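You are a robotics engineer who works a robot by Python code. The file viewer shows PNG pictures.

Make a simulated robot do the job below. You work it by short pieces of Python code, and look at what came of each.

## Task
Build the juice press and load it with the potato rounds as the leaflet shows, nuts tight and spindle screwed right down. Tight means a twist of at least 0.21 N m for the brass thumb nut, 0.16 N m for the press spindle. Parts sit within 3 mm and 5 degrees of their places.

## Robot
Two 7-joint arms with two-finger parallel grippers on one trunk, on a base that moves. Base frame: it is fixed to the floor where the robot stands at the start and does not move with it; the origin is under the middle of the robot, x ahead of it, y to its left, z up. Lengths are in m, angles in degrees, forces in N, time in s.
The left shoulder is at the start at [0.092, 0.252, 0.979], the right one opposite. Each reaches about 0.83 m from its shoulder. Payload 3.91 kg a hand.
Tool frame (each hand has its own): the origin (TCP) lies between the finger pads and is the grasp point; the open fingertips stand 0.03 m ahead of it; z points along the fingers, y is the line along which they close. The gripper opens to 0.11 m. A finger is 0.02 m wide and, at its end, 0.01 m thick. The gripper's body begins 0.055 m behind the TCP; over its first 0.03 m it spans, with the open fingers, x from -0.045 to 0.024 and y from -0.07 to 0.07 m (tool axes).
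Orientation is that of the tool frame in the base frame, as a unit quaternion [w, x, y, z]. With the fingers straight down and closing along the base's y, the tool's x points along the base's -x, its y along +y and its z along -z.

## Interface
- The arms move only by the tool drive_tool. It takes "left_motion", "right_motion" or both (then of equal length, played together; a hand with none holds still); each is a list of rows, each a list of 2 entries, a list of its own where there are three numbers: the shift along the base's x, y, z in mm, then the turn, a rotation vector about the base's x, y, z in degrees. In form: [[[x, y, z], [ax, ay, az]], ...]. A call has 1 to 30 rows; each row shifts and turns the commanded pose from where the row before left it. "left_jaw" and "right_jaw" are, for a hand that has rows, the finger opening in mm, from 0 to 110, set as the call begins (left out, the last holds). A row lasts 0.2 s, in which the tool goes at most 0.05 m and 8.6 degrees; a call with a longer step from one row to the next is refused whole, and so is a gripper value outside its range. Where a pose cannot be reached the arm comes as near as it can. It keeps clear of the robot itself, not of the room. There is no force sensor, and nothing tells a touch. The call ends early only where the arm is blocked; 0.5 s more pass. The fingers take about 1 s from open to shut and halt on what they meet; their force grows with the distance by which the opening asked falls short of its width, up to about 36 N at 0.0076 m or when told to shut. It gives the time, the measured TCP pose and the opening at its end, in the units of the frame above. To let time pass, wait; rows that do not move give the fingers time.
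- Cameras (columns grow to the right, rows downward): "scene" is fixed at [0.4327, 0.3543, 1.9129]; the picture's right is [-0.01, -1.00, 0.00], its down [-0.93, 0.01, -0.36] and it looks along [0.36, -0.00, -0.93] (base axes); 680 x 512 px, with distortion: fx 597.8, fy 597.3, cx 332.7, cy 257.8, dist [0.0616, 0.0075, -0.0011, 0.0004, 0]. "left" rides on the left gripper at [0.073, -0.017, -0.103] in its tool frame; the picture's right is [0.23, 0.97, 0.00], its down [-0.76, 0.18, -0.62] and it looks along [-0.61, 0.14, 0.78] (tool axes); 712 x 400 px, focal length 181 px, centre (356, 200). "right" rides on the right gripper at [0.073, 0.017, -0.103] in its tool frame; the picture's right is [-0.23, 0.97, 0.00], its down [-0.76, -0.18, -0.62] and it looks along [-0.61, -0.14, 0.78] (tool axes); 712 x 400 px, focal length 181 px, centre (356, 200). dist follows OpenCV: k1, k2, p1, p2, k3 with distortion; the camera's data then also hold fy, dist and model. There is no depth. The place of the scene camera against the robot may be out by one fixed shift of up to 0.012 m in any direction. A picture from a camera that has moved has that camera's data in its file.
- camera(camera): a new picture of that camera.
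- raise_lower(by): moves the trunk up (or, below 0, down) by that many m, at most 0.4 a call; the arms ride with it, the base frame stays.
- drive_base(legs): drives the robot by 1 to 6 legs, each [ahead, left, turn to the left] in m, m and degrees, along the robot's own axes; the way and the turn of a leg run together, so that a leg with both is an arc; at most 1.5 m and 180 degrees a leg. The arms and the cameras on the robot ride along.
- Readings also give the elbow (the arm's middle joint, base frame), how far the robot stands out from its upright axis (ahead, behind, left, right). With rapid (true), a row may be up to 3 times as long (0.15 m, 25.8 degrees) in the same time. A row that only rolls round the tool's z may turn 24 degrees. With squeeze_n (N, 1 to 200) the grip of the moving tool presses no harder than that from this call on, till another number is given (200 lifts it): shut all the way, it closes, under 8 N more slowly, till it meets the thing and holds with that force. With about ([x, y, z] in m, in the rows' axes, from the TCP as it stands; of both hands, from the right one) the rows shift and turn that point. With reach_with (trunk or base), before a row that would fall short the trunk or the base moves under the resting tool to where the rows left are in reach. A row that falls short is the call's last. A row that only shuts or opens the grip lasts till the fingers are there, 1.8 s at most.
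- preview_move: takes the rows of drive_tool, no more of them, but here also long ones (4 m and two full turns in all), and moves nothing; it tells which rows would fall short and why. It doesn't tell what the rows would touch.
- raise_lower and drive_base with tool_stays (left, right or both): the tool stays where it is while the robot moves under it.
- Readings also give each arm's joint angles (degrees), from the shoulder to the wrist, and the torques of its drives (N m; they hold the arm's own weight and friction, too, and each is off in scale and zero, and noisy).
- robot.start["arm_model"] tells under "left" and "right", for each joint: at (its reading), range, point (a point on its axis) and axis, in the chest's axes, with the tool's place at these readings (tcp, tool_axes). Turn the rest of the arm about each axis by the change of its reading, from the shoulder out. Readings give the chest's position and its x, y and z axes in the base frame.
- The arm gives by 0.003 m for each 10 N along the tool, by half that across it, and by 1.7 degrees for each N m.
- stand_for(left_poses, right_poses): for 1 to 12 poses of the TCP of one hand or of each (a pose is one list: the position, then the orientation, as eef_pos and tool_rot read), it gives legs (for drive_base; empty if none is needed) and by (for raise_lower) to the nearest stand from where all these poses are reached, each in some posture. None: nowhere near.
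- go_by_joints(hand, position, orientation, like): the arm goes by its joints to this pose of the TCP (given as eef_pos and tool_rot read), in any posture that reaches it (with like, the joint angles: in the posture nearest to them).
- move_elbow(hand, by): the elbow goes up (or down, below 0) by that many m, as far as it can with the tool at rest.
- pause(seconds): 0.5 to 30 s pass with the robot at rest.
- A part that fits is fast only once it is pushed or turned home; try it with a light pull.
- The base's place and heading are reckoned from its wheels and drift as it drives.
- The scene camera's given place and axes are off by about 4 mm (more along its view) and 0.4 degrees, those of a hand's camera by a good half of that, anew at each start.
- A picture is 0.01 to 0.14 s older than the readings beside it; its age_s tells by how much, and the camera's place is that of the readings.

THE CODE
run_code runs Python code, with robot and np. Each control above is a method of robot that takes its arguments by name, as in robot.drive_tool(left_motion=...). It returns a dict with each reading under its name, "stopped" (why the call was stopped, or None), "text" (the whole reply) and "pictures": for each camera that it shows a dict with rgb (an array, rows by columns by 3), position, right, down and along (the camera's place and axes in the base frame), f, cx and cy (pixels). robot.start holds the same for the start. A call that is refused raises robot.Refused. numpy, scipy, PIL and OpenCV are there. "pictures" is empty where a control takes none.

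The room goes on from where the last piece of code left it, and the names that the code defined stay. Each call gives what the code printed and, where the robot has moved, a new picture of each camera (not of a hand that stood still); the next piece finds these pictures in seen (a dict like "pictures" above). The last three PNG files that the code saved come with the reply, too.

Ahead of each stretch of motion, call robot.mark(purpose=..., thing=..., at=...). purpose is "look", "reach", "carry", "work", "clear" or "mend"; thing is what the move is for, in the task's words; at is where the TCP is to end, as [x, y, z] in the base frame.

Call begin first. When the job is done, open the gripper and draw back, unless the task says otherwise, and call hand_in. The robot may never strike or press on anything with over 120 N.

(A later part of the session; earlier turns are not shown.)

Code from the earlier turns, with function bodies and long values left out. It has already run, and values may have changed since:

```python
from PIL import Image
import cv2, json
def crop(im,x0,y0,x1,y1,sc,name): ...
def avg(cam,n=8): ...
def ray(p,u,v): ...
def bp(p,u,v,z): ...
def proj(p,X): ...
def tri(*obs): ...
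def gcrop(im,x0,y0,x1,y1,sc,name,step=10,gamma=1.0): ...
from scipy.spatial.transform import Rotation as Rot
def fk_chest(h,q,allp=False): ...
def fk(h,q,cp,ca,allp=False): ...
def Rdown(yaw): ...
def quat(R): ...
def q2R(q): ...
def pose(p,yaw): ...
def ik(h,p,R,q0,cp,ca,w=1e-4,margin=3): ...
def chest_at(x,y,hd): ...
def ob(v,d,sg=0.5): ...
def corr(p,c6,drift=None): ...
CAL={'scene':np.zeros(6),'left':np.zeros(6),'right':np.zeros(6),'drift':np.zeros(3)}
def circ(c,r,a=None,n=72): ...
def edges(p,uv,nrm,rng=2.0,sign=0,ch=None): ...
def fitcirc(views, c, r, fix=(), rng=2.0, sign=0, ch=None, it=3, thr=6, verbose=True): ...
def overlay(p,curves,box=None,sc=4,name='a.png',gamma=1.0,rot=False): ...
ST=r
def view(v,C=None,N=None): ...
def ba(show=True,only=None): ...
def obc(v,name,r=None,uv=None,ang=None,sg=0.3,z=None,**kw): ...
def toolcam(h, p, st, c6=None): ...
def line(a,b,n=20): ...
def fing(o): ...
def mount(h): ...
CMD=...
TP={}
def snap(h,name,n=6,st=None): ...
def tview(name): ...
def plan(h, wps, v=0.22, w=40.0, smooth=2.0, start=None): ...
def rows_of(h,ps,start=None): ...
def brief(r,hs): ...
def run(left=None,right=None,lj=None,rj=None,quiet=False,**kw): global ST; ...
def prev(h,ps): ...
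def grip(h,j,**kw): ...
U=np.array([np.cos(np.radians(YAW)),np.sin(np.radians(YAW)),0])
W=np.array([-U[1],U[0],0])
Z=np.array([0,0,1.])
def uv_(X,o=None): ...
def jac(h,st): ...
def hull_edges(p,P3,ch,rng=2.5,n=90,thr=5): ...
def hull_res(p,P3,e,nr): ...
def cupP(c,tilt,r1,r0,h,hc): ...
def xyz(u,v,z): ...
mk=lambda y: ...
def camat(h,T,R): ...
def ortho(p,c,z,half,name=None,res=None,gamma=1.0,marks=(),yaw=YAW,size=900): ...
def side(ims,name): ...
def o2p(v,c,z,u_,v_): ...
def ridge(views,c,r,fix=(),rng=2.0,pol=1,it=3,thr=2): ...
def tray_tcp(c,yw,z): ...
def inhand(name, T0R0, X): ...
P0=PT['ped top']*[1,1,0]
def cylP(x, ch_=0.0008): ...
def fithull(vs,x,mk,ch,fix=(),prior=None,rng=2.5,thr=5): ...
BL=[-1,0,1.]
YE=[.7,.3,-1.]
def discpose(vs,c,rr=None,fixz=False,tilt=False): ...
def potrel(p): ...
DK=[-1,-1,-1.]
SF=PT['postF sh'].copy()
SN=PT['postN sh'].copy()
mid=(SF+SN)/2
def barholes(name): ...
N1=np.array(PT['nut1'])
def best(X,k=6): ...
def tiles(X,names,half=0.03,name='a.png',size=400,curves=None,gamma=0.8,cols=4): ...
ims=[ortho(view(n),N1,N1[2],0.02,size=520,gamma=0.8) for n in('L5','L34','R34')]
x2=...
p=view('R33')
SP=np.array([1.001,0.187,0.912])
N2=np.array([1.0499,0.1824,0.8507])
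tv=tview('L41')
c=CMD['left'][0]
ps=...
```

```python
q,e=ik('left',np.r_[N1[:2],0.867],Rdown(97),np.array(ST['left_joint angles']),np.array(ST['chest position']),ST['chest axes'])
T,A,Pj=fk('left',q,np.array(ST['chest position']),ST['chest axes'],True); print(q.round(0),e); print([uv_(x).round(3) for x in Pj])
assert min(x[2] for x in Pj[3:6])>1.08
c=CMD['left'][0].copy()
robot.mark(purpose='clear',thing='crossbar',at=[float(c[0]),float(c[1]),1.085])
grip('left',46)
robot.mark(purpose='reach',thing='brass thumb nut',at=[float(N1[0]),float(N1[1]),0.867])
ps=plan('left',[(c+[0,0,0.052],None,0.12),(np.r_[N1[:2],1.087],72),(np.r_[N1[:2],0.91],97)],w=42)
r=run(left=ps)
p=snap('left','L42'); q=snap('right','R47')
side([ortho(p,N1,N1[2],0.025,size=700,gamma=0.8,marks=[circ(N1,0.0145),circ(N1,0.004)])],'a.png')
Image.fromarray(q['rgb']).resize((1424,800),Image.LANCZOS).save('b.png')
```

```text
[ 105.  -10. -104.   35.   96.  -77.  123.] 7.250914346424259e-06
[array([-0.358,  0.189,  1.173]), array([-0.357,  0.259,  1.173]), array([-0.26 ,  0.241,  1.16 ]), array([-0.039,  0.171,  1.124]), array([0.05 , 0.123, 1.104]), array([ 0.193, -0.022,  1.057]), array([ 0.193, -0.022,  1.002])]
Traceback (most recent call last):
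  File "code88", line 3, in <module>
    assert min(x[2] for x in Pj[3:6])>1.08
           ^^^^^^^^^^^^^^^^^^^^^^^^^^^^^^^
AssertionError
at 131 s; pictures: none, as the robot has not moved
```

```python
sc_=robot.camera(camera='scene')['pictures']['scene']
cp,ca=np.array(ST['chest position']),ST['chest axes']
cur=[]
for h in('left','right'):
    T,A,Pj=fk(h,np.array(ST[h+'_joint angles']),cp,ca,True); Pj=np.array(Pj)
    d=Pj[4]-Pj[5]; d/=np.linalg.norm(d); e1=np.cross(d,Z);e1/=np.linalg.norm(e1);e2=np.cross(d,e1)
    a=np.radians(np.arange(0,360,6))
    cur.append(np.vstack([Pj[5]+t*d+0.06*(np.cos(a)[:,None]*e1+np.sin(a)[:,None]*e2) for t in(0.0,0.08,0.16)]+[np.linspace(Pj[3],Pj[5],40),np.linspace(T,Pj[5],30)]))
overlay(sc_,cur,box=[0,40,680,360],sc=2,name='a.png')
for h,yaws in(('left',[97]),('right',[-83,-53,-23,97,127])):
  for yw in yaws:
    q0=np.array(ST[h+'_joint angles'])
    if h=='right': q0[6]=np.clip(79-((yw+180)%360)+40,-160,160)
    q,e=ik(h,np.r_[N1[:2],0.867],Rdown(yw),q0,cp,ca)
    T,A,Pj=fk(h,q,cp,ca,True); Pj=np.array(Pj); d=Pj[4]-Pj[5]; d/=np.linalg.norm(d)
    o=[]
    for X in (xyz(0.097,0.015,1.02),xyz(0.097,-0.015,1.02),xyz(0.078,0,1.035),xyz(0.06,-0.015,1.02)):
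        w=X-Pj[5]; t=w@d; o.append((round(t,3),round(np.linalg.norm(w-t*d),3)))
    print(h,yw,q.round(0),round(e,4),o)
```

```text
left 97 [ 105.  -10. -104.   35.   96.  -77.  123.] 0.0 [(np.float64(0.083), np.float64(0.071)), (np.float64(0.062), np.float64(0.082)), (np.float64(0.089), np.float64(0.079)), (np.float64(0.087), np.float64(0.107))]
right -83 [ 109.    1. -108.   50.  -81.   73.  -29.] 0.0 [(np.float64(0.025), np.float64(0.106)), (np.float64(0.046), np.float64(0.092)), (np.float64(0.052), np.float64(0.107)), (np.float64(0.07), np.float64(0.119))]
right -53 [ 109.    1. -108.   50.  -81.   73.  -59.] 0.0 [(np.float64(0.025), np.float64(0.106)), (np.float64(0.046), np.float64(0.092)), (np.float64(0.052), np.float64(0.107)), (np.float64(0.07), np.float64(0.119))]
right -23 [ 109.    1. -108.   50.  -81.   73.  -89.] 0.0 [(np.float64(0.025), np.float64(0.106)), (np.float64(0.046), np.float64(0.092)), (np.float64(0.052), np.float64(0.107)), (np.float64(0.07), np.float64(0.119))]
right 97 [ 123.    4. -130.   80.  -90.   49. -169.] 0.0764 [(np.float64(-0.038), np.float64(0.023)), (np.float64(-0.016), np.float64(0.021)), (np.float64(-0.012), np.float64(0.034)), (np.float64(-0.004), np.float64(0.052))]
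right 127 [ 131.    0. -144.   91. -110.   29. -169.] 0.112 [(np.float64(-0.049), np.float64(0.052)), (np.float64(-0.031), np.float64(0.034)), (np.float64(-0.024), np.float64(0.046)), (np.float64(-0.022), np.float64(0.027))]
at 131 s; pictures: a.png
```

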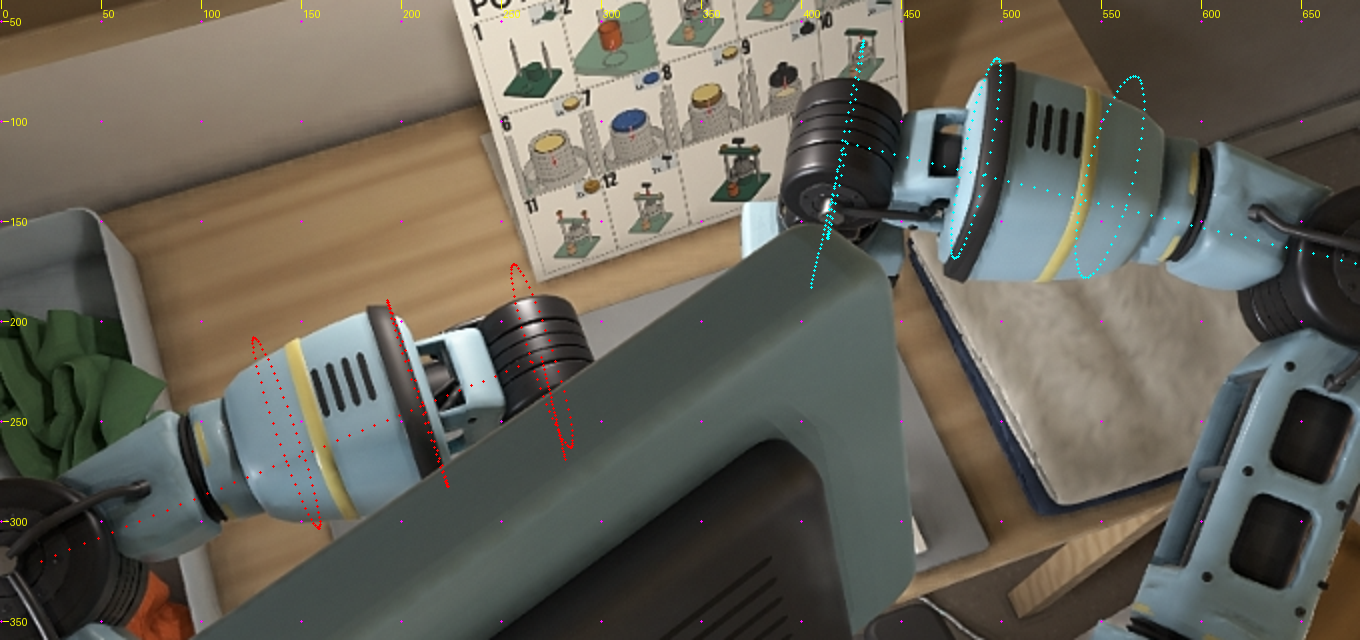

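```python
pL=view('L41')
for z in(0.85,0.9,0.95,1.0): print(z,uv_(bp(sc_,45,145,z)).round(3),uv_(bp(sc_,100,330,z)).round(3),uv_(bp(pL,600,76,z)).round(3),uv_(bp(pL,520,185,z)).round(3))
def tiltR(yaw,roll): return Rot.from_rotvec(np.radians(roll)*U).as_matrix()@Rdown(yaw)
tg=[np.r_[SN[:2],1.03],np.r_[mid[:2],1.02],np.r_[SF[:2],1.03],np.r_[SF[:2],1.06],np.r_[SN[:2],1.06],np.r_[mid[:2],1.10],np.r_[mid[:2],0.985]]
for (u,v,z,yaw,roll) in[(0.0,0.21,1.07,19.5,0),(0.0,0.21,1.05,0,0),(0.0,0.21,1.05,-20,0),(0.0,0.18,1.04,19.5,-20),(0.0,0.17,1.02,19.5,-25),(0.0,0.17,1.02,0,-25),(0.02,0.16,1.0,19.5,-30),(0.02,0.16,1.0,10,-35)]:
    R=tiltR(yaw,roll); p=camat('left',xyz(u,v,z),R)
    print((u,v,z,yaw,roll),'cam',uv_(p['position']).round(3),[tuple(proj(p,X).round(0).astype(int).tolist()) for X in tg],'px/mm',[round(float(np.linalg.norm(proj(p,X+0.001*U)-proj(p,X))),2) for X in tg[:3]],[round(float(np.linalg.norm(proj(p,X+0.001*Z)-proj(p,X))),2) for X in tg[:3]])
```

```text
0.85 [0.485 0.356 0.85 ] [0.07  0.337 0.85 ] [-0.125  0.302  0.85 ] [0.045 0.333 0.85 ]
0.9 [0.447 0.341 0.9  ] [0.051 0.323 0.9  ] [-0.116  0.246  0.9  ] [0.025 0.272 0.9  ]
0.95 [0.409 0.326 0.95 ] [0.033 0.309 0.95 ] [-0.107  0.191  0.95 ] [0.004 0.211 0.95 ]
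1.0 [0.37  0.311 1.   ] [0.014 0.294 1.   ] [-0.097  0.136  1.   ] [-0.016  0.15   1.   ]
(0.0, 0.21, 1.07, 19.5, 0) cam [-0.073  0.193  1.173] [(-63, -86), (83, 101), (126, 191), (91, 212), (-234, -144), (-149, 140), (129, 93)] px/mm [4.65, 1.71, 0.99] [4.32, 1.6, 1.19]
(0.0, 0.21, 1.05, 0, 0) cam [-0.074  0.218  1.153] [(-7, 99), (126, 193), (179, 253), (156, 279), (-107, 111), (-14, 277), (159, 173)] px/mm [2.92, 1.32, 0.82] [2.65, 1.28, 1.01]
(0.0, 0.21, 1.05, -20, 0) cam [-0.067  0.243  1.153] [(99, 200), (192, 242), (242, 281), (230, 305), (54, 225), (123, 322), (211, 220)] px/mm [1.63, 0.96, 0.68] [1.47, 0.93, 0.81]
(0.0, 0.18, 1.04, 19.5, -20) cam [-0.073  0.199  1.142] [(122, -26), (184, 108), (198, 182), (168, 195), (39, -54), (34, 125), (219, 104)] px/mm [2.62, 1.22, 0.77] [2.32, 1.18, 0.98]
(0.0, 0.17, 1.02, 19.5, -25) cam [-0.073  0.198  1.12 ] [(123, -26), (187, 112), (201, 187), (168, 201), (31, -57), (23, 129), (225, 108)] px/mm [2.75, 1.24, 0.77] [2.54, 1.28, 1.05]
(0.0, 0.17, 1.02, 0, -25) cam [-0.074  0.221  1.11 ] [(139, 80), (213, 165), (241, 222), (220, 240), (82, 87), (113, 214), (241, 151)] px/mm [1.9, 1.0, 0.66] [1.63, 1.0, 0.84]
(0.02, 0.16, 1.0, 19.5, -30) cam [-0.053  0.196  1.098] [(93, -92), (178, 90), (194, 177), (155, 189), (-38, -155), (-36, 89), (224, 90)] px/mm [3.82, 1.5, 0.88] [3.63, 1.56, 1.2]
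(0.02, 0.16, 1.0, 10, -35) cam [-0.055  0.215  1.087] [(128, -12), (204, 118), (225, 191), (195, 204), (45, -29), (61, 141), (241, 112)] px/mm [2.68, 1.24, 0.77] [2.33, 1.24, 0.99]
at 131 s; pictures: none, as the robot has not moved
```

```python
from matplotlib.path import Path
```

```text
Traceback (most recent call last):
  File "code91", line 1, in <module>
    from matplotlib.path import Path
ModuleNotFoundError: No module named 'matplotlib'
at 131 s; pictures: none, as the robot has not moved
```

```python
poly=np.array([(36,400),(160,263),(208,208),(296,216),(318,160),(400,165),(420,238),(480,246),(532,304),(612,400)],np.float32)
tg=[np.r_[SN[:2],1.015],np.r_[mid[:2],1.02],np.r_[SF[:2],1.015],np.r_[SF[:2],1.06],np.r_[SN[:2],1.06],np.r_[mid[:2],1.09],np.r_[mid[:2],0.985]]
body=np.array([[x,y,z] for x in(-0.045,0.03) for y in(-0.06,0.06) for z in(-0.055,-0.10,-0.16)]+[[0.09,-0.03,-0.1],[0,-0.02,0.03]])
rs=np.random.RandomState(0);res=[]
for k in range(6000):
    u,v,z,yaw,roll=rs.uniform([-0.03,0.15,1.02,-25,-30],[0.10,0.24,1.08,25,0])
    R=tiltR(yaw,roll);T=xyz(u,v,z);B=(body@R.T+T-P0[None,:3] if len(P0)==3 else body@R.T+T-np.r_[P0,0])
    if (B@W)[B[:,2]>-1].min()<0.135: continue
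    p=camat('left',T,R); uv=proj(p,np.array(tg))
    if uv.min()<10 or uv[:,1].max()>390 or max(cv2.pointPolygonTest(poly,(float(a),float(b)),True) for a,b in uv)>-10: continue
    s=min(np.linalg.norm(proj(p,X+0.001*U)-proj(p,X)) for X in tg[:3]); res.append((round(s,2),np.round([u,v,z],3).tolist(),round(yaw),round(roll),uv_(p['position']).round(3).tolist(),uv[:3].round().tolist()))
res.sort(key=lambda a:-a[0]); [print(r_) for r_ in res[:8]]
print([r_ for r_ in res if r_[3]>-4][:3])
```

```text
(np.float64(0.8), [0.099, 0.212, 1.038], -16, -30, [0.03, 0.288, 1.114], [[105.0, 24.0], [180.0, 112.0], [236.0, 166.0]])
(np.float64(0.79), [0.079, 0.192, 1.043], -11, -28, [0.008, 0.261, 1.122], [[124.0, 14.0], [195.0, 111.0], [246.0, 169.0]])
(np.float64(0.79), [0.098, 0.215, 1.056], -16, -25, [0.029, 0.284, 1.138], [[104.0, 25.0], [179.0, 112.0], [234.0, 166.0]])
(np.float64(0.79), [0.09, 0.219, 1.059], -14, -22, [0.02, 0.282, 1.144], [[101.0, 32.0], [175.0, 119.0], [230.0, 172.0]])
(np.float64(0.79), [0.096, 0.206, 1.053], -14, -29, [0.026, 0.278, 1.13], [[122.0, 10.0], [192.0, 102.0], [244.0, 159.0]])
(np.float64(0.79), [0.077, 0.215, 1.033], -11, -27, [0.006, 0.282, 1.114], [[101.0, 29.0], [175.0, 121.0], [229.0, 176.0]])
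(np.float64(0.78), [0.085, 0.234, 1.023], -16, -27, [0.015, 0.305, 1.102], [[87.0, 58.0], [164.0, 138.0], [221.0, 186.0]])
(np.float64(0.78), [0.082, 0.221, 1.052], -10, -25, [0.01, 0.283, 1.136], [[110.0, 15.0], [179.0, 109.0], [230.0, 165.0]])
[]
at 131 s; pictures: none, as the robot has not moved
```

```python
LP=xyz(0.065,0.19,1.042); LR=tiltR(-7,-26)
pp=camat('left',LP,LR); print(proj(pp,np.array(tg)).round().tolist())
c=CMD['left'][0].copy()
psl=plan('left',[(c+[0,0,0.04],None,0.12),(xyz(0.02,0.10,1.075),tiltR(5,-12)),(LP,LR)],w=40)
psr=plan('right',[(xyz(0.185,-0.09,1.04),-112),(np.r_[N1[:2],0.965],-72),(np.r_[N1[:2],0.912],-53)],w=42)
a=robot.preview_move(left_motion=rows_of('left',psl)); b=robot.preview_move(right_motion=rows_of('right',psr)); print(a['text'],b['text'],len(psl),len(psr))
assert 'every row' in a['text'] and 'every row' in b['text']
robot.mark(purpose='clear',thing='crossbar',at=[float(x) for x in LP])
grip('left',46)
robot.mark(purpose='reach',thing='brass thumb nut',at=[float(N1[0]),float(N1[1]),0.867])
r=run(left=psl,right=psr,rj=46)
p=snap('left','L42'); q=snap('right','R47')
side([ortho(q,N1,N1[2],0.025,size=700,gamma=0.8,marks=[circ(N1,0.0145),circ(N1,0.004)])],'a.png')
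Image.fromarray(p['rgb']).resize((1424,800),Image.LANCZOS).save('b.png')
```

```text
[[125.0, 12.0], [193.0, 114.0], [242.0, 174.0], [211.0, 195.0], [39.0, 10.0], [107.0, 143.0], [223.0, 104.0]]
every row is in reach every row is in reach 9 18
t 131.8 stopped None
  left [0.7513, 0.4308, 1.0342] open 0.0459 q [125.4, 13.3, -94.7, 103.4, 101.5, -85.5, 89.1] tau [19.14, 0.32, 9.58, -2.49, -0.02, 0.0, 0.07]
t 135.8 stopped None
  left [0.7485, 0.6322, 1.0404] open 0.0459 q [113.0, 53.3, -84.3, 108.4, 107.0, -74.3, 27.5] tau [17.24, -0.01, 9.97, -0.81, 0.13, 0.33, 0.04]
  right [0.94, 0.4751, 0.9116] open 0.0463 q [110.1, 2.9, -101.2, 52.9, -85.0, 79.6, -57.8] tau [24.19, 0.64, 6.09, -2.57, -0.16, -0.14, 0.04]
L42 TCP [0.7485 0.6324 1.04  ] cam-cmd [-0.6  1.7 -2.3] eef-cmd [-0.7  1.2 -1.6] rot-cmd [0.13 0.02 0.05] open 0.0459
R47 TCP [0.9398 0.4745 0.9111] cam-cmd [-0.9 -0.4 -1.5] eef-cmd [-0.4  0.9 -0.4] rot-cmd [-0.13  0.22 -0.01] open 0.0463
at 136 s; pictures: scene, right, left, a.png, b.png
```

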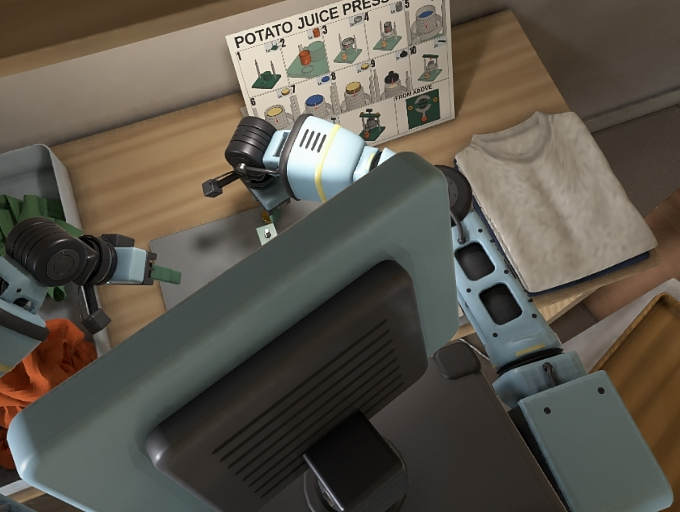

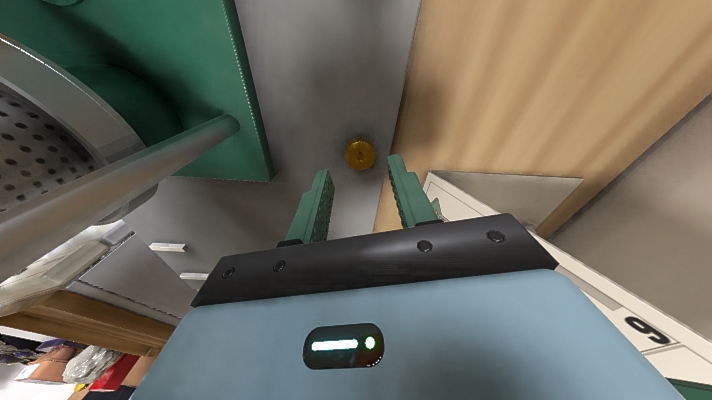

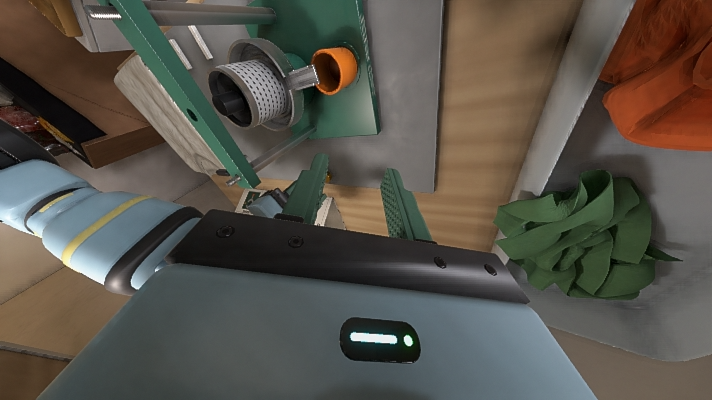

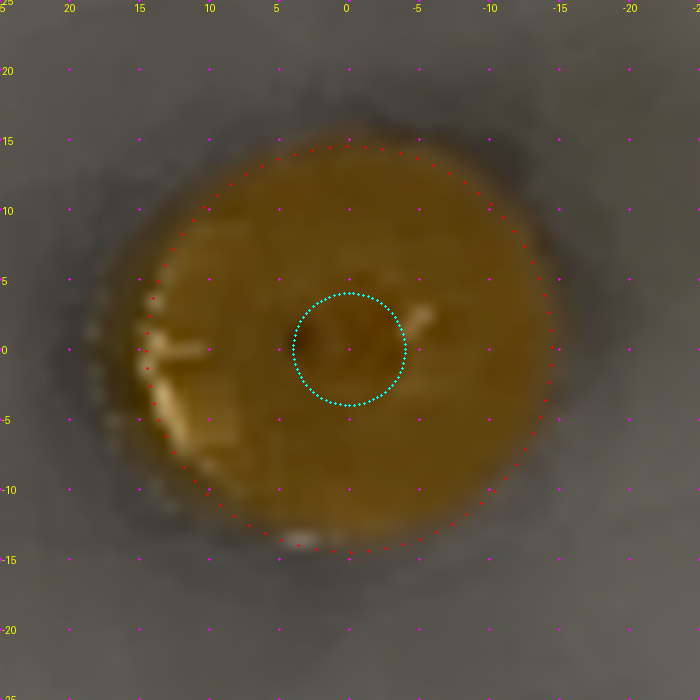

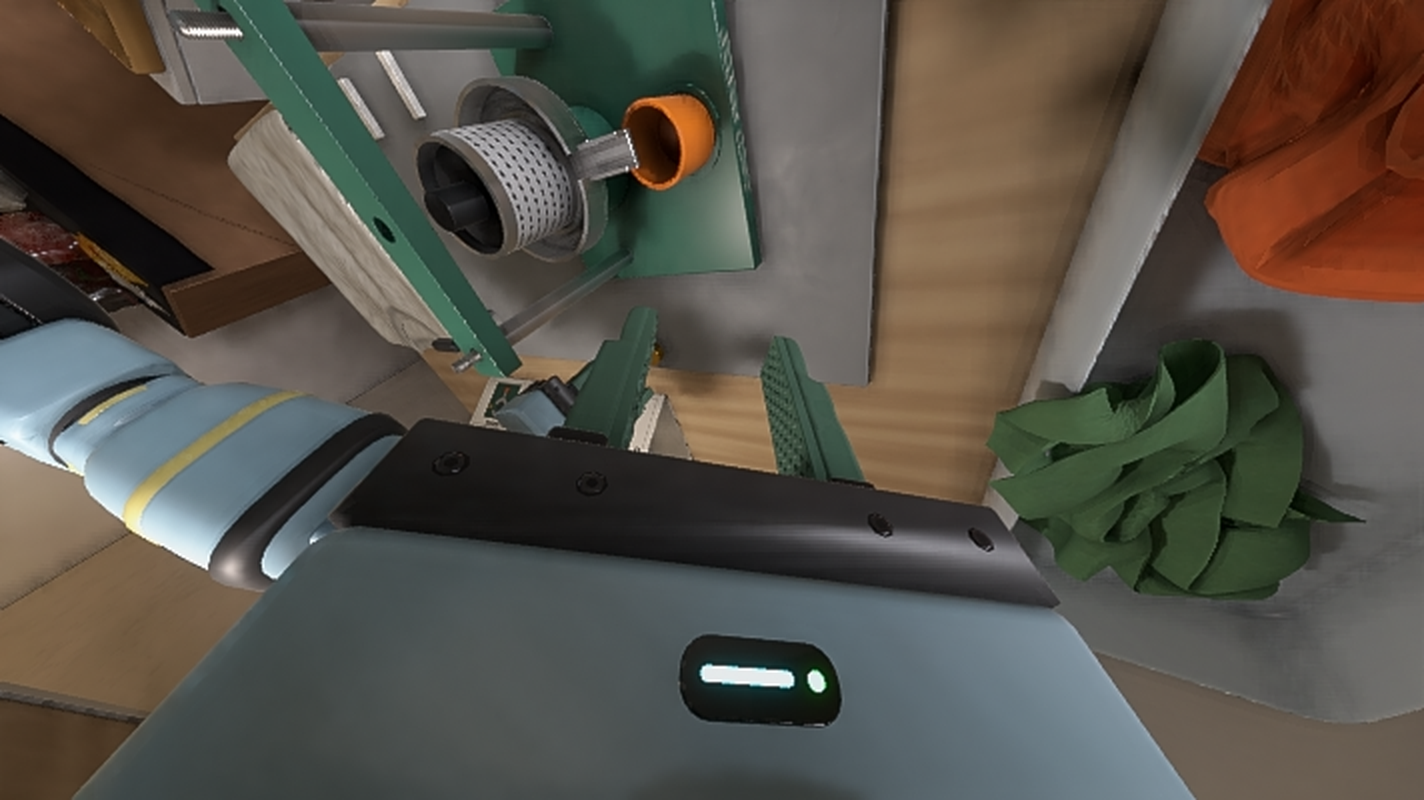

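```python
g1=N1+0.0004*U+np.array([0.0006,0,0]); g1[2]=0.8675
r=run(right=plan('right',[(g1,None,0.08)],smooth=1))
q=snap('right','R48')
T,R=TP['R48']
side([ortho(q,T,N1[2],0.025,size=800,gamma=0.6,yaw=-53,marks=[circ([T[0],T[1],N1[2]],0.0145),circ([T[0],T[1],N1[2]],0.004)])],'a.png')
tiles(np.r_[SN[:2],1.028],['L42'],0.014,'b.png',size=800,gamma=1.0,curves=[np.array([np.r_[SN[:2]+0.006*U[:2],z] for z in np.arange(1.020,1.0351,0.001)])])
```

```text
t 137.0 stopped None
  right [0.9398, 0.4756, 0.867] open 0.0463 q [105.7, 1.1, -102.5, 48.7, -86.7, 76.3, -59.6] tau [24.28, 0.23, 5.68, -2.46, -0.15, -0.14, 0.05]
R48 TCP [0.9402 0.4757 0.8665] cam-cmd [-0.9  1.5 -1.6] eef-cmd [-1.6  1.3 -0.5] rot-cmd [-0.21  0.27 -0.14] open 0.0463
at 137 s; pictures: scene, right, a.png, b.png
```

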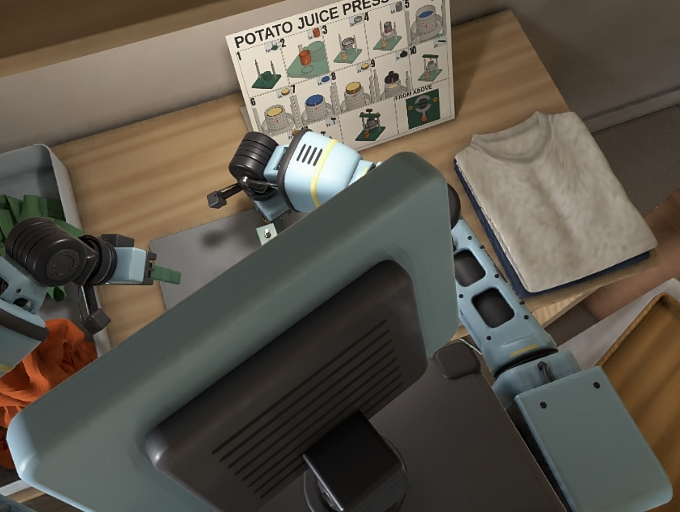

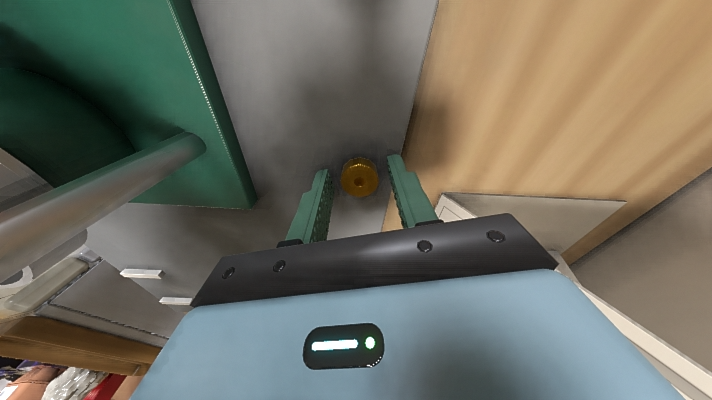

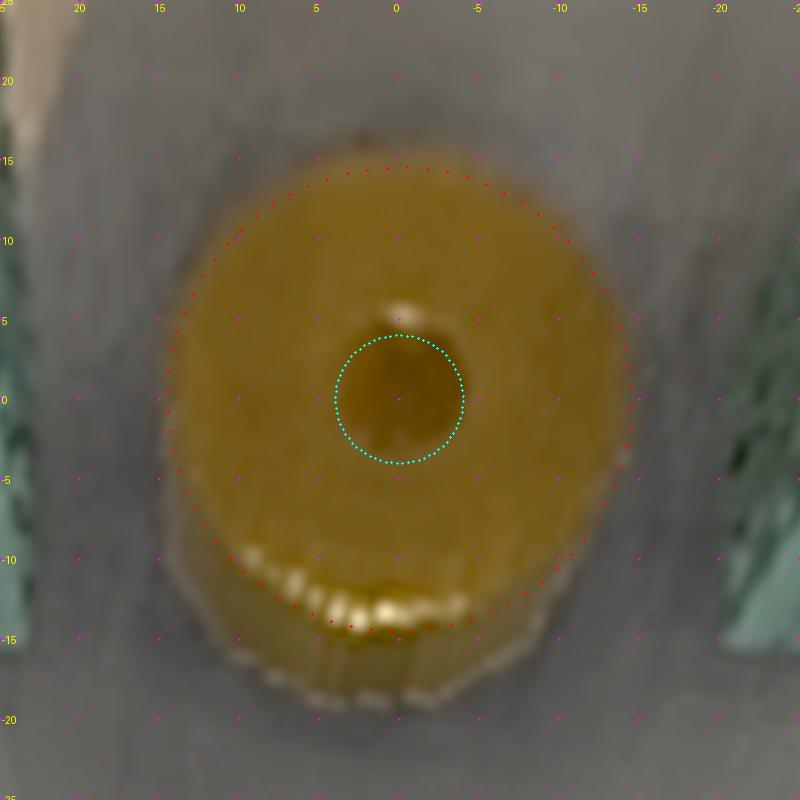

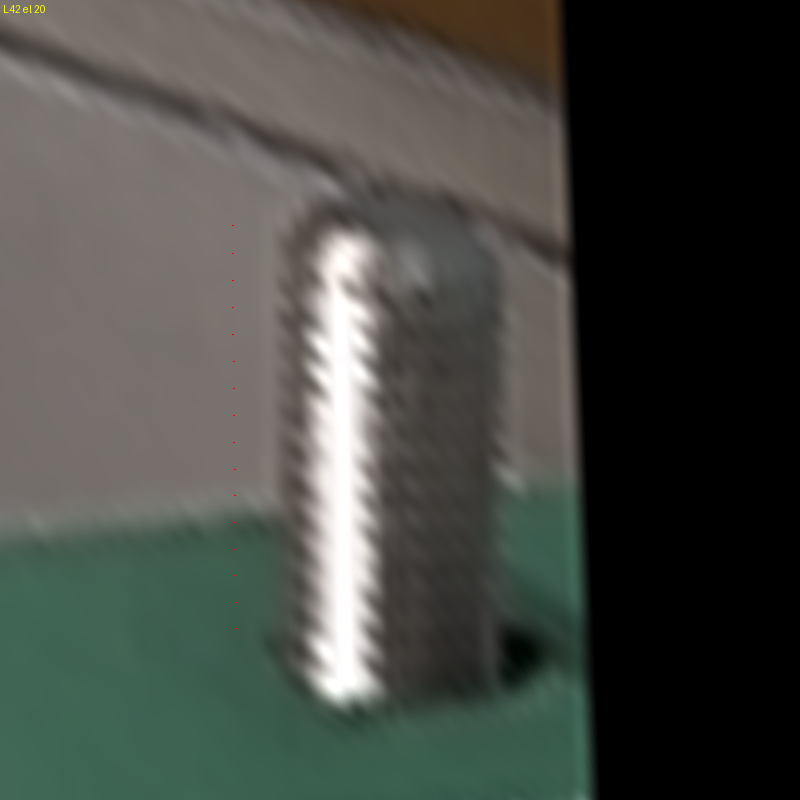

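```python
hd=np.array([np.cos(np.radians(-53)),np.sin(np.radians(-53)),0])
run(right=[(g1+0.001*hd,Rdown(-53))])
grip('right',0,squeeze_n=200)
q=snap('right','R49'); T,R=TP['R49']
side([ortho(q,T,N1[2],0.025,size=800,gamma=0.6,yaw=-53,marks=[circ([T[0],T[1],N1[2]],0.0145),circ([T[0],T[1],N1[2]],0.004)])],'a.png')
c=CMD['right'][0].copy()
assert 0.023<ST['right_opening']<0.030
hov=np.r_[SF[:2]+[0.0007,0.0],1.077]
psr=plan('right',[(c+[0,0,0.03],None,0.1),(c+[0,0,0.13],-35),(np.r_[c[:2],1.085],0),(np.r_[hov[:2],1.092],65),(hov,80,0.05)],w=42)
print(len(psr)); prev('right',psr)
q_,e=ik('right',hov,Rdown(80),np.r_[ST['right_joint angles'][:6],-160],np.array(ST['chest position']),ST['chest axes'],margin=0); print(q_.round(0),e)
```

```text
t 137.4 stopped None
  right [0.9415, 0.4736, 0.8653] open 0.0463 q [105.8, 1.3, -102.5, 48.8, -86.7, 76.2, -59.6] tau [24.2, 0.08, 5.97, -2.51, -0.05, -0.11, -0.03]
t 138.2 stopped None
  right [0.9413, 0.4736, 0.8653] open 0.0281 q [105.8, 1.3, -102.5, 48.8, -86.7, 76.2, -59.6] tau [24.33, -0.17, 5.87, -2.65, -0.14, -0.11, 0.02]
R49 TCP [0.9414 0.4737 0.8658] cam-cmd [-0.6  0.2 -1.1] eef-cmd [-0.7  0.1 -2.2] rot-cmd [-0.17  0.24 -0.2 ] open 0.0281
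20
every row is in reach
[ 126.   12.  -92.   86.  -77.   92. -167.] 1.3593859164694833e-06
at 138 s; pictures: scene, right, a.png
```

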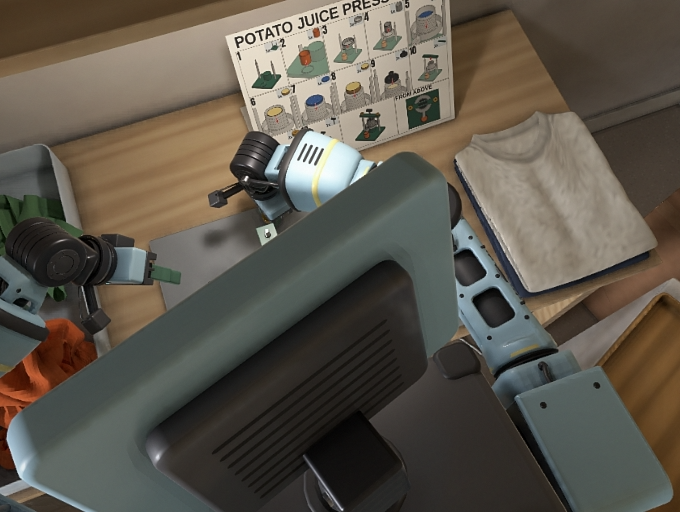

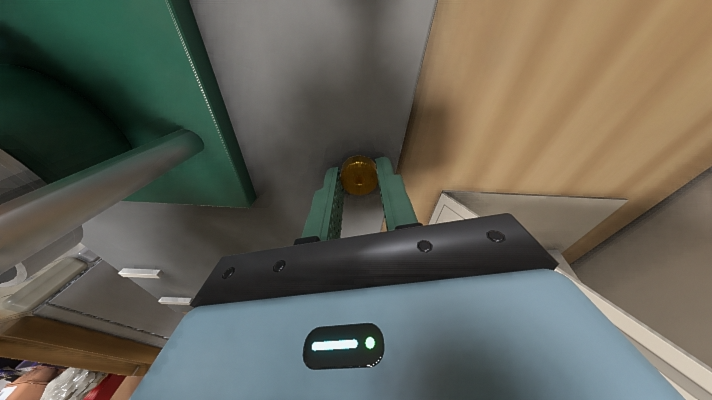

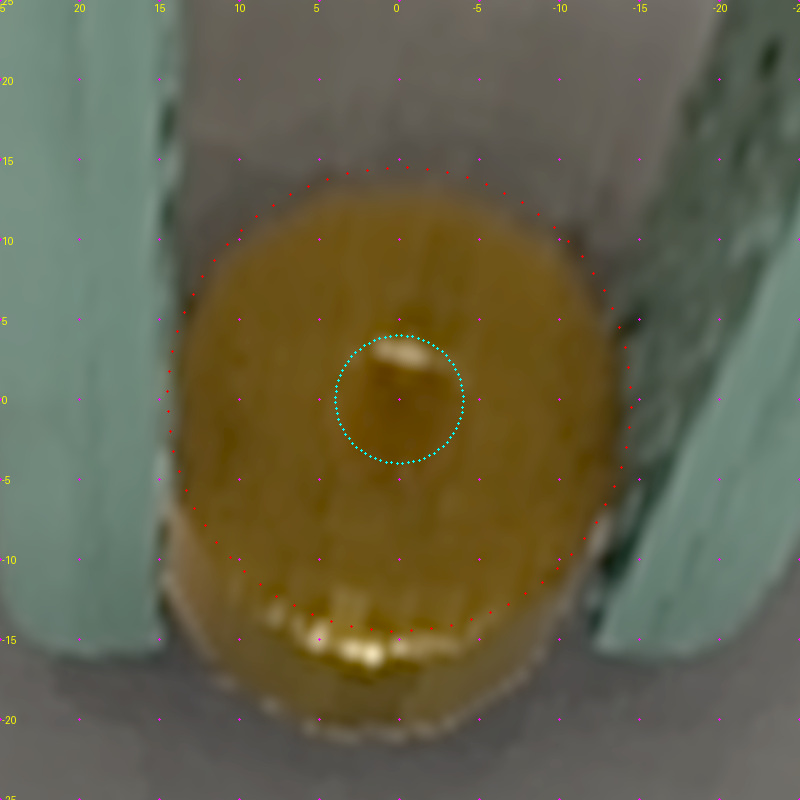

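```python
nt=np.array([0.0014,0.0002,0.0])
Y0=77
hov=np.r_[SF[:2]+[0.0006,0.0],1.077]-Rdown(Y0)@nt
robot.mark(purpose='carry',thing='brass thumb nut',at=[float(hov[0]),float(hov[1]),1.066])
psr=plan('right',[(c+[0,0,0.03],None,0.1),(c+[0,0,0.13],-35),(np.r_[c[:2],1.085],0),(np.r_[hov[:2],1.092],65),(hov,Y0,0.05)],w=42)
r=run(right=psr+[psr[-1]])
q=snap('right','R50'); p=snap('left','L43'); T,R=TP['R50']
nc=T+R@(nt+[0,0,0.0151]); print(uv_(nc),uv_(np.r_[SF[:2],1.035]))
cv=[np.vstack([circ(nc,0.0145),circ(nc-[0,0,0.012],0.0145),circ(nc-[0,0,0.0172],0.007)]),np.vstack([circ(np.r_[SF[:2],1.035],0.004),circ(np.r_[SF[:2],1.0203],0.004)])]
tiles(np.r_[SF[:2],1.042],['L43','R50'],0.03,'a.png',size=750,curves=cv,gamma=0.8)
```

```text
t 142.5 stopped None
  right [0.8249, 0.4572, 1.0766] open 0.0281 q [122.2, 12.1, -88.3, 85.9, -80.4, 94.4, -163.2] tau [21.33, 1.61, 8.39, -3.43, -0.05, -0.05, -0.02]
R50 TCP [0.8248 0.4574 1.0764] cam-cmd [-1.4  0.4 -0.7] eef-cmd [-1.2  0.1 -0.4] rot-cmd [ 0.07  0.01 -0.03] open 0.0281
L43 TCP [0.7485 0.6324 1.0401] cam-cmd [-0.7  1.6 -2.3] eef-cmd [-0.7  1.3 -1.6] rot-cmd [0.14 0.01 0.  ] open 0.0459
[0.0774 0.0001 1.0613] [ 0.078  -0.0004  1.035 ]
at 143 s; pictures: scene, right, a.png
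```

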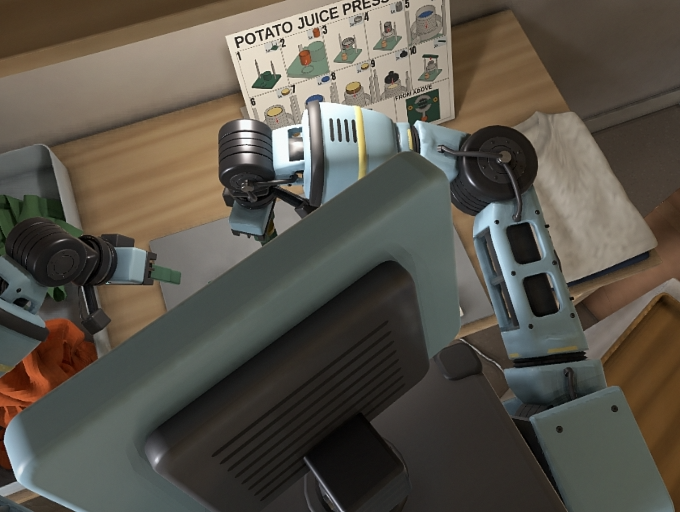

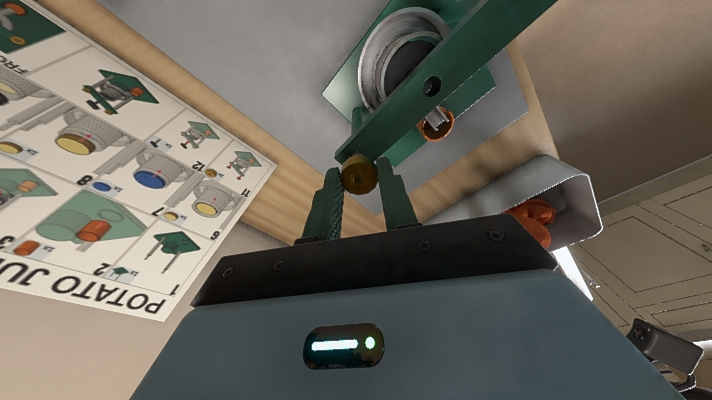

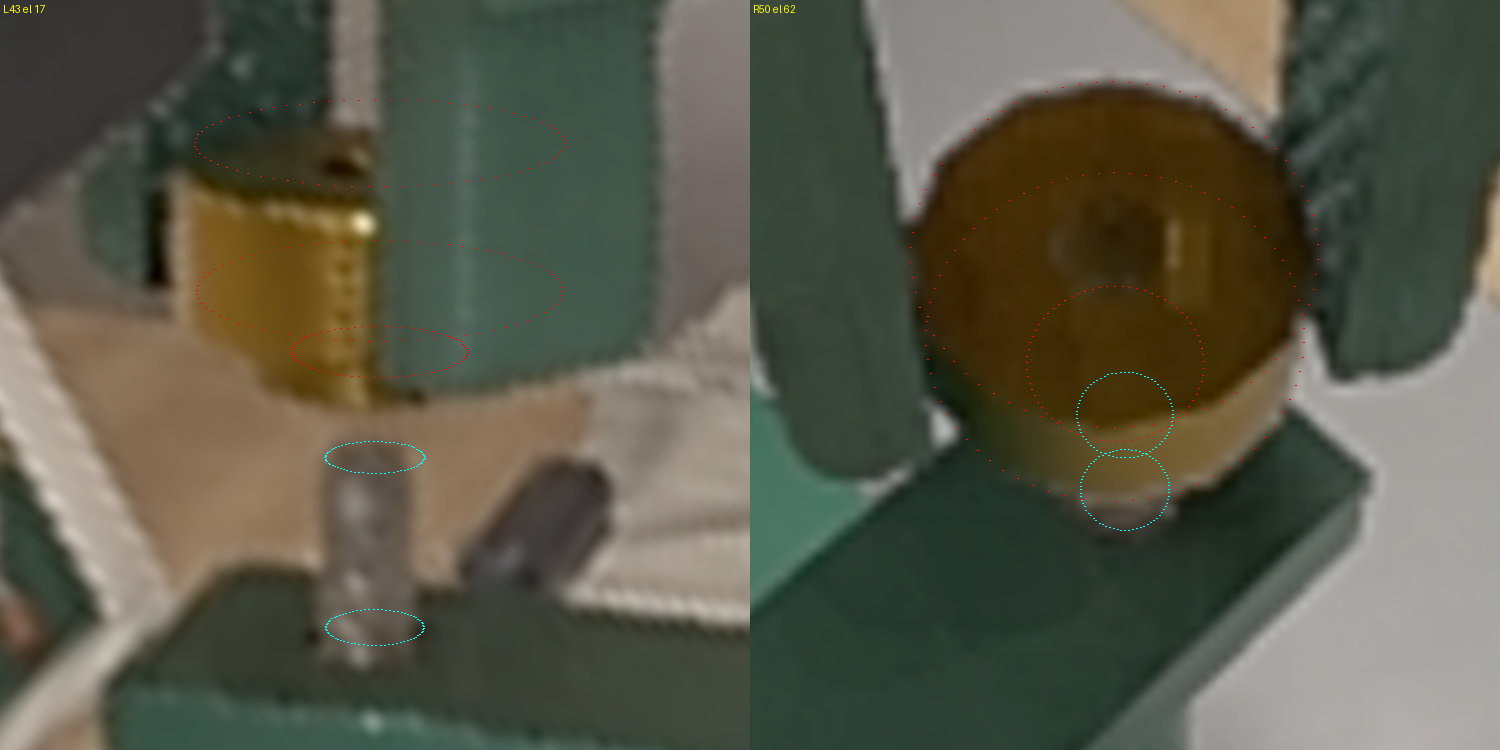

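```python
tiles(np.r_[SF[:2],1.042],['L43','R50'],0.024,'a.png',size=800,gamma=0.7)
def poly12(c,r,a0,n=6):
    a=np.radians(a0+15+30*np.arange(13)); Vx=np.array(c)+r*np.stack([np.cos(a),np.sin(a),0*a],-1)
    return np.vstack([np.linspace(Vx[i],Vx[i+1],n,endpoint=False) for i in range(12)])
print(YE,BL,DK); print(CAL)
```

```text
[0.7, 0.3, -1.0] [-1, 0, 1.0] [-1, -1, -1.0]
{'scene': array([ 0.0001,  0.0034,  0.0014, -0.0007, -0.0018, -0.0071]), 'left': array([-0.0019,  0.0022, -0.001 , -0.0003,  0.0002,  0.0002]), 'right': array([-0.0026, -0.0021,  0.0008, -0.0017, -0.0005,  0.    ]), 'drift': array([ 0.0062, -0.0004,  0.0048])}
at 143 s; pictures: a.png
```

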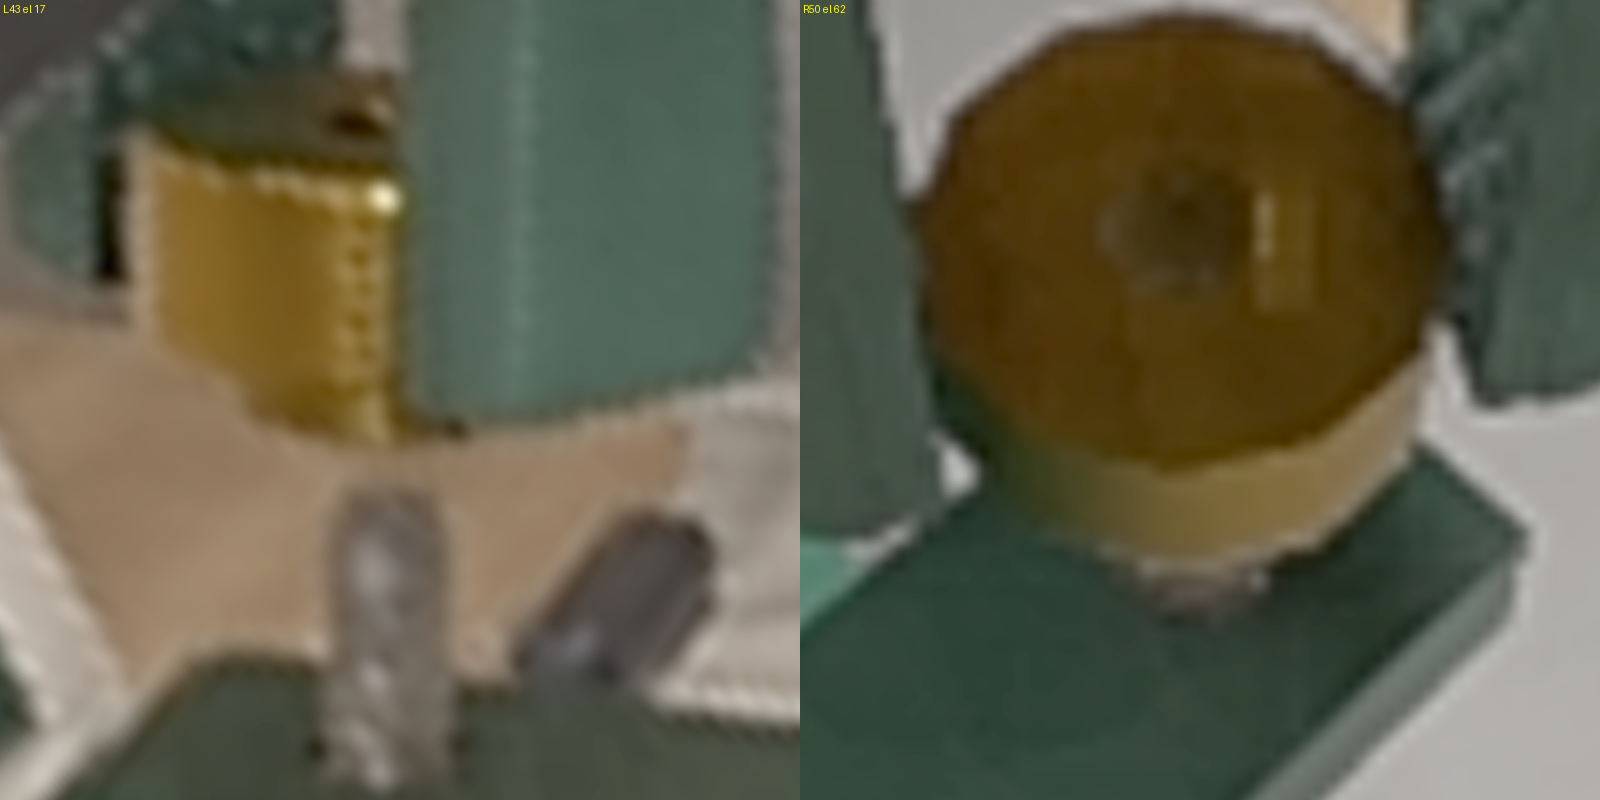

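```python
ST0=ST; J0=jac('right',ST); print(J0[:,:3].round(3).T)
def tq(st=None): return np.array((st or ST)['right_joint torques'])
t0=tq()
c=CMD['right'][0]-0.0005*U-0.0011*W
r=run(right=plan('right',[(c-[0,0,0.003],None,0.02),(c-[0,0,0.009],None,0.015)],smooth=1))
print('dtau',(tq()-t0).round(2))
q=snap('right','R51'); p=snap('left','L44')
tiles(np.r_[SF[:2],1.042],['L43','L44','R50','R51'],0.024,'a.png',size=600,gamma=0.7,cols=2)
```

```text
[[ 0.097  0.366 -0.076 -0.288 -0.189  0.012 -0.   ]
 [ 0.034 -0.309  0.157 -0.016 -0.012 -0.19   0.   ]
 [ 0.437  0.043  0.329 -0.048  0.001 -0.     0.   ]]
t 143.6 stopped None
  right [0.8254, 0.4574, 1.0669] open 0.0281 q [121.4, 12.5, -88.7, 86.6, -81.2, 93.6, -163.0] tau [21.59, 1.4, 8.15, -2.87, -0.11, -0.05, 0.03]
dtau [ 0.26 -0.21 -0.24  0.56 -0.06  0.    0.05]
R51 TCP [0.8258 0.4567 1.0667] cam-cmd [ 0.2  0.1 -1.4] eef-cmd [-0.6  1.5 -1.1] rot-cmd [ 0.09  0.04 -0.24] open 0.0281
L44 TCP [0.7485 0.6326 1.04  ] cam-cmd [-0.6  1.7 -2.4] eef-cmd [-0.7  1.4 -1.7] rot-cmd [0.13 0.02 0.01] open 0.0459
at 144 s; pictures: scene, right, a.png
```

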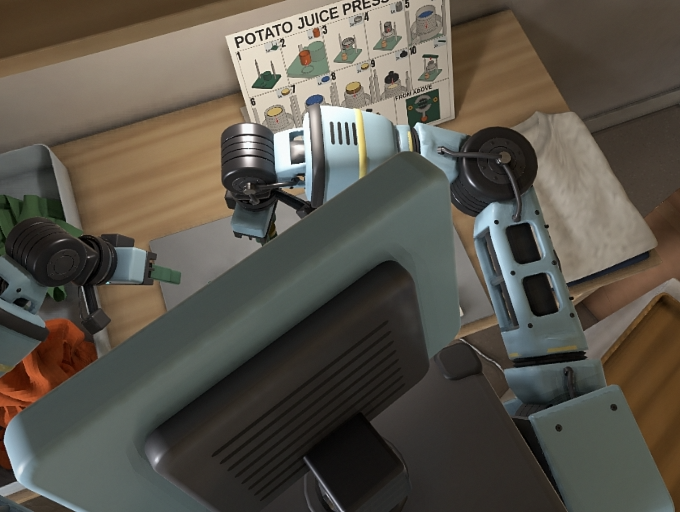

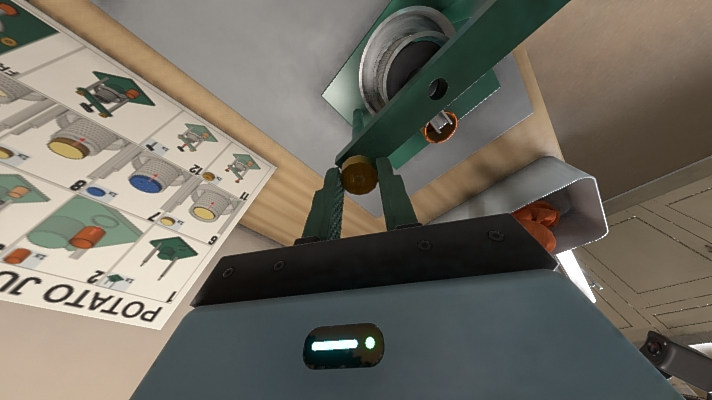

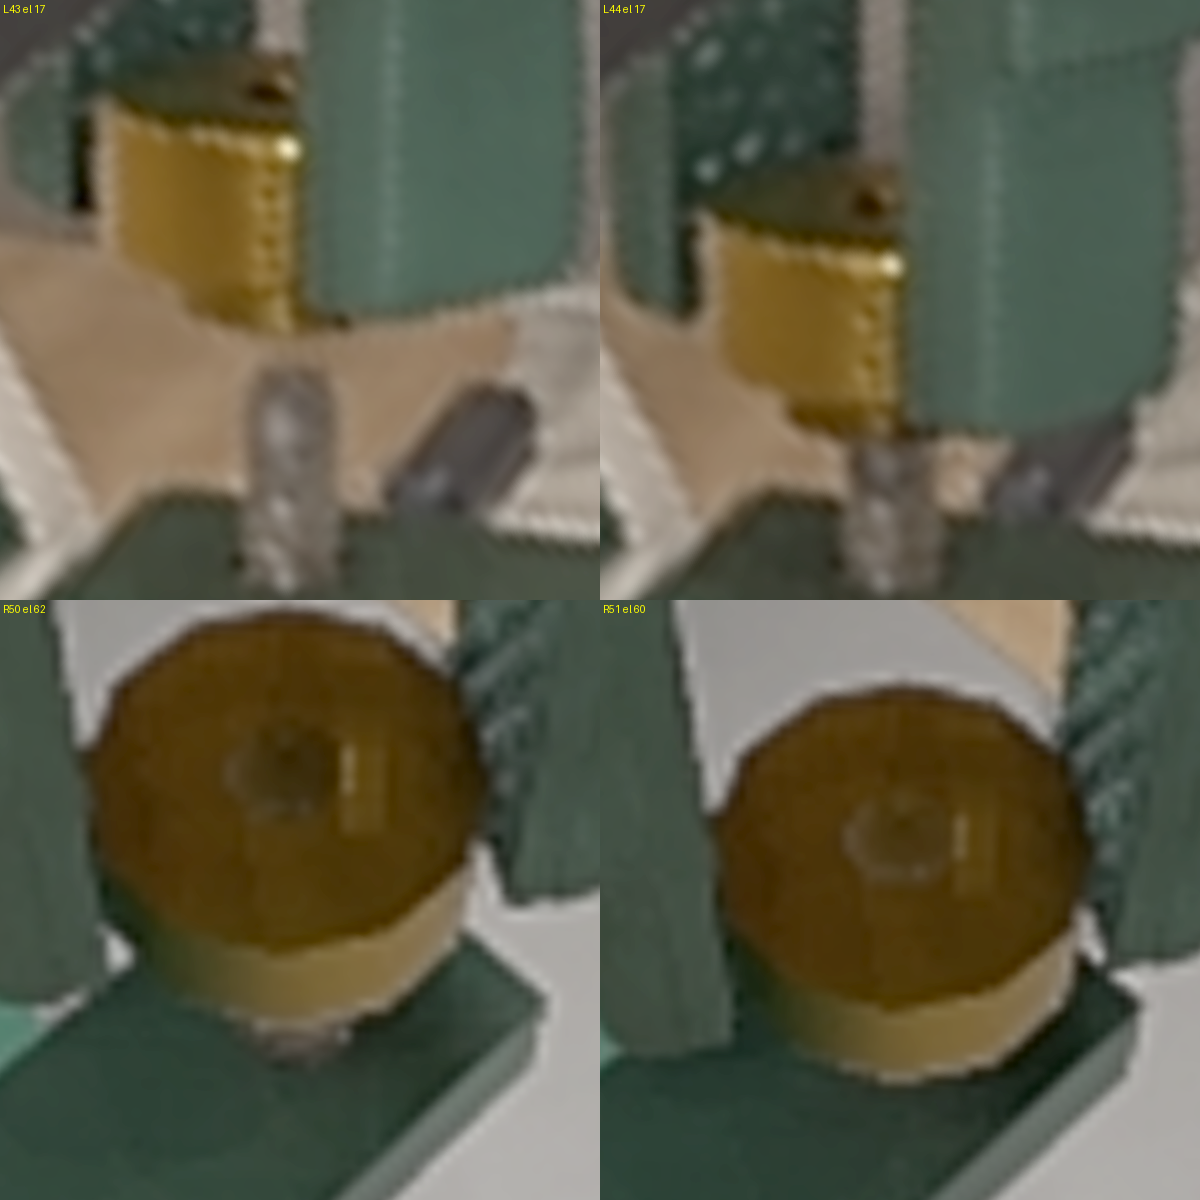

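```python
t0=(t0+tq())/2
def Fz(t0,J=None):
    J=J0 if J is None else J; d=tq()-t0; return -(d[0]*J[0,2]+d[2]*J[2,2])/(J[0,2]**2+J[2,2]**2)
for k in range(4):
    r=run(right=[(CMD['right'][0]-[0,0,0.003],CMD['right'][1])],quiet=True)
    f=Fz(t0); print(CMD['right'][0],r['right_eef_pos'],(tq()-t0).round(2),'F %.1f'%f)
    if f>2.5: break
q=snap('right','R52'); p=snap('left','L45')
tiles(np.r_[SF[:2],1.036],['L44','L45','R51','R52'],0.024,'a.png',size=600,gamma=0.7,cols=2)
```

```text
[0.826  0.4559 1.065 ] [0.8263, 0.4566, 1.0655] [ 0.04 -0.05 -0.08  0.2  -0.03 -0.01  0.01] F 0.0
[0.826  0.4559 1.062 ] [0.827, 0.4558, 1.0614] [ 0.02 -0.6  -0.15 -0.23 -0.06  0.16 -0.02] F 0.1
[0.826  0.4559 1.059 ] [0.8266, 0.4564, 1.0594] [-0.59  0.35 -0.09 -0.04 -0.05 -0.01 -0.04] F 1.0
[0.826  0.4559 1.056 ] [0.8266, 0.4563, 1.0594] [-3.59 -0.31 -2.53  0.48 -0.02  0.41  0.02] F 8.0
R52 TCP [0.826  0.4562 1.0588] cam-cmd [-0.6  0.1  2.3] eef-cmd [0.6 0.4 3.4] rot-cmd [ 0.27  0.05 -0.14] open 0.0281
L45 TCP [0.7482 0.6328 1.0401] cam-cmd [-1.   2.1 -2.3] eef-cmd [-1.   1.6 -1.5] rot-cmd [0.12 0.01 0.05] open 0.0459
at 146 s; pictures: scene, right, a.png
```

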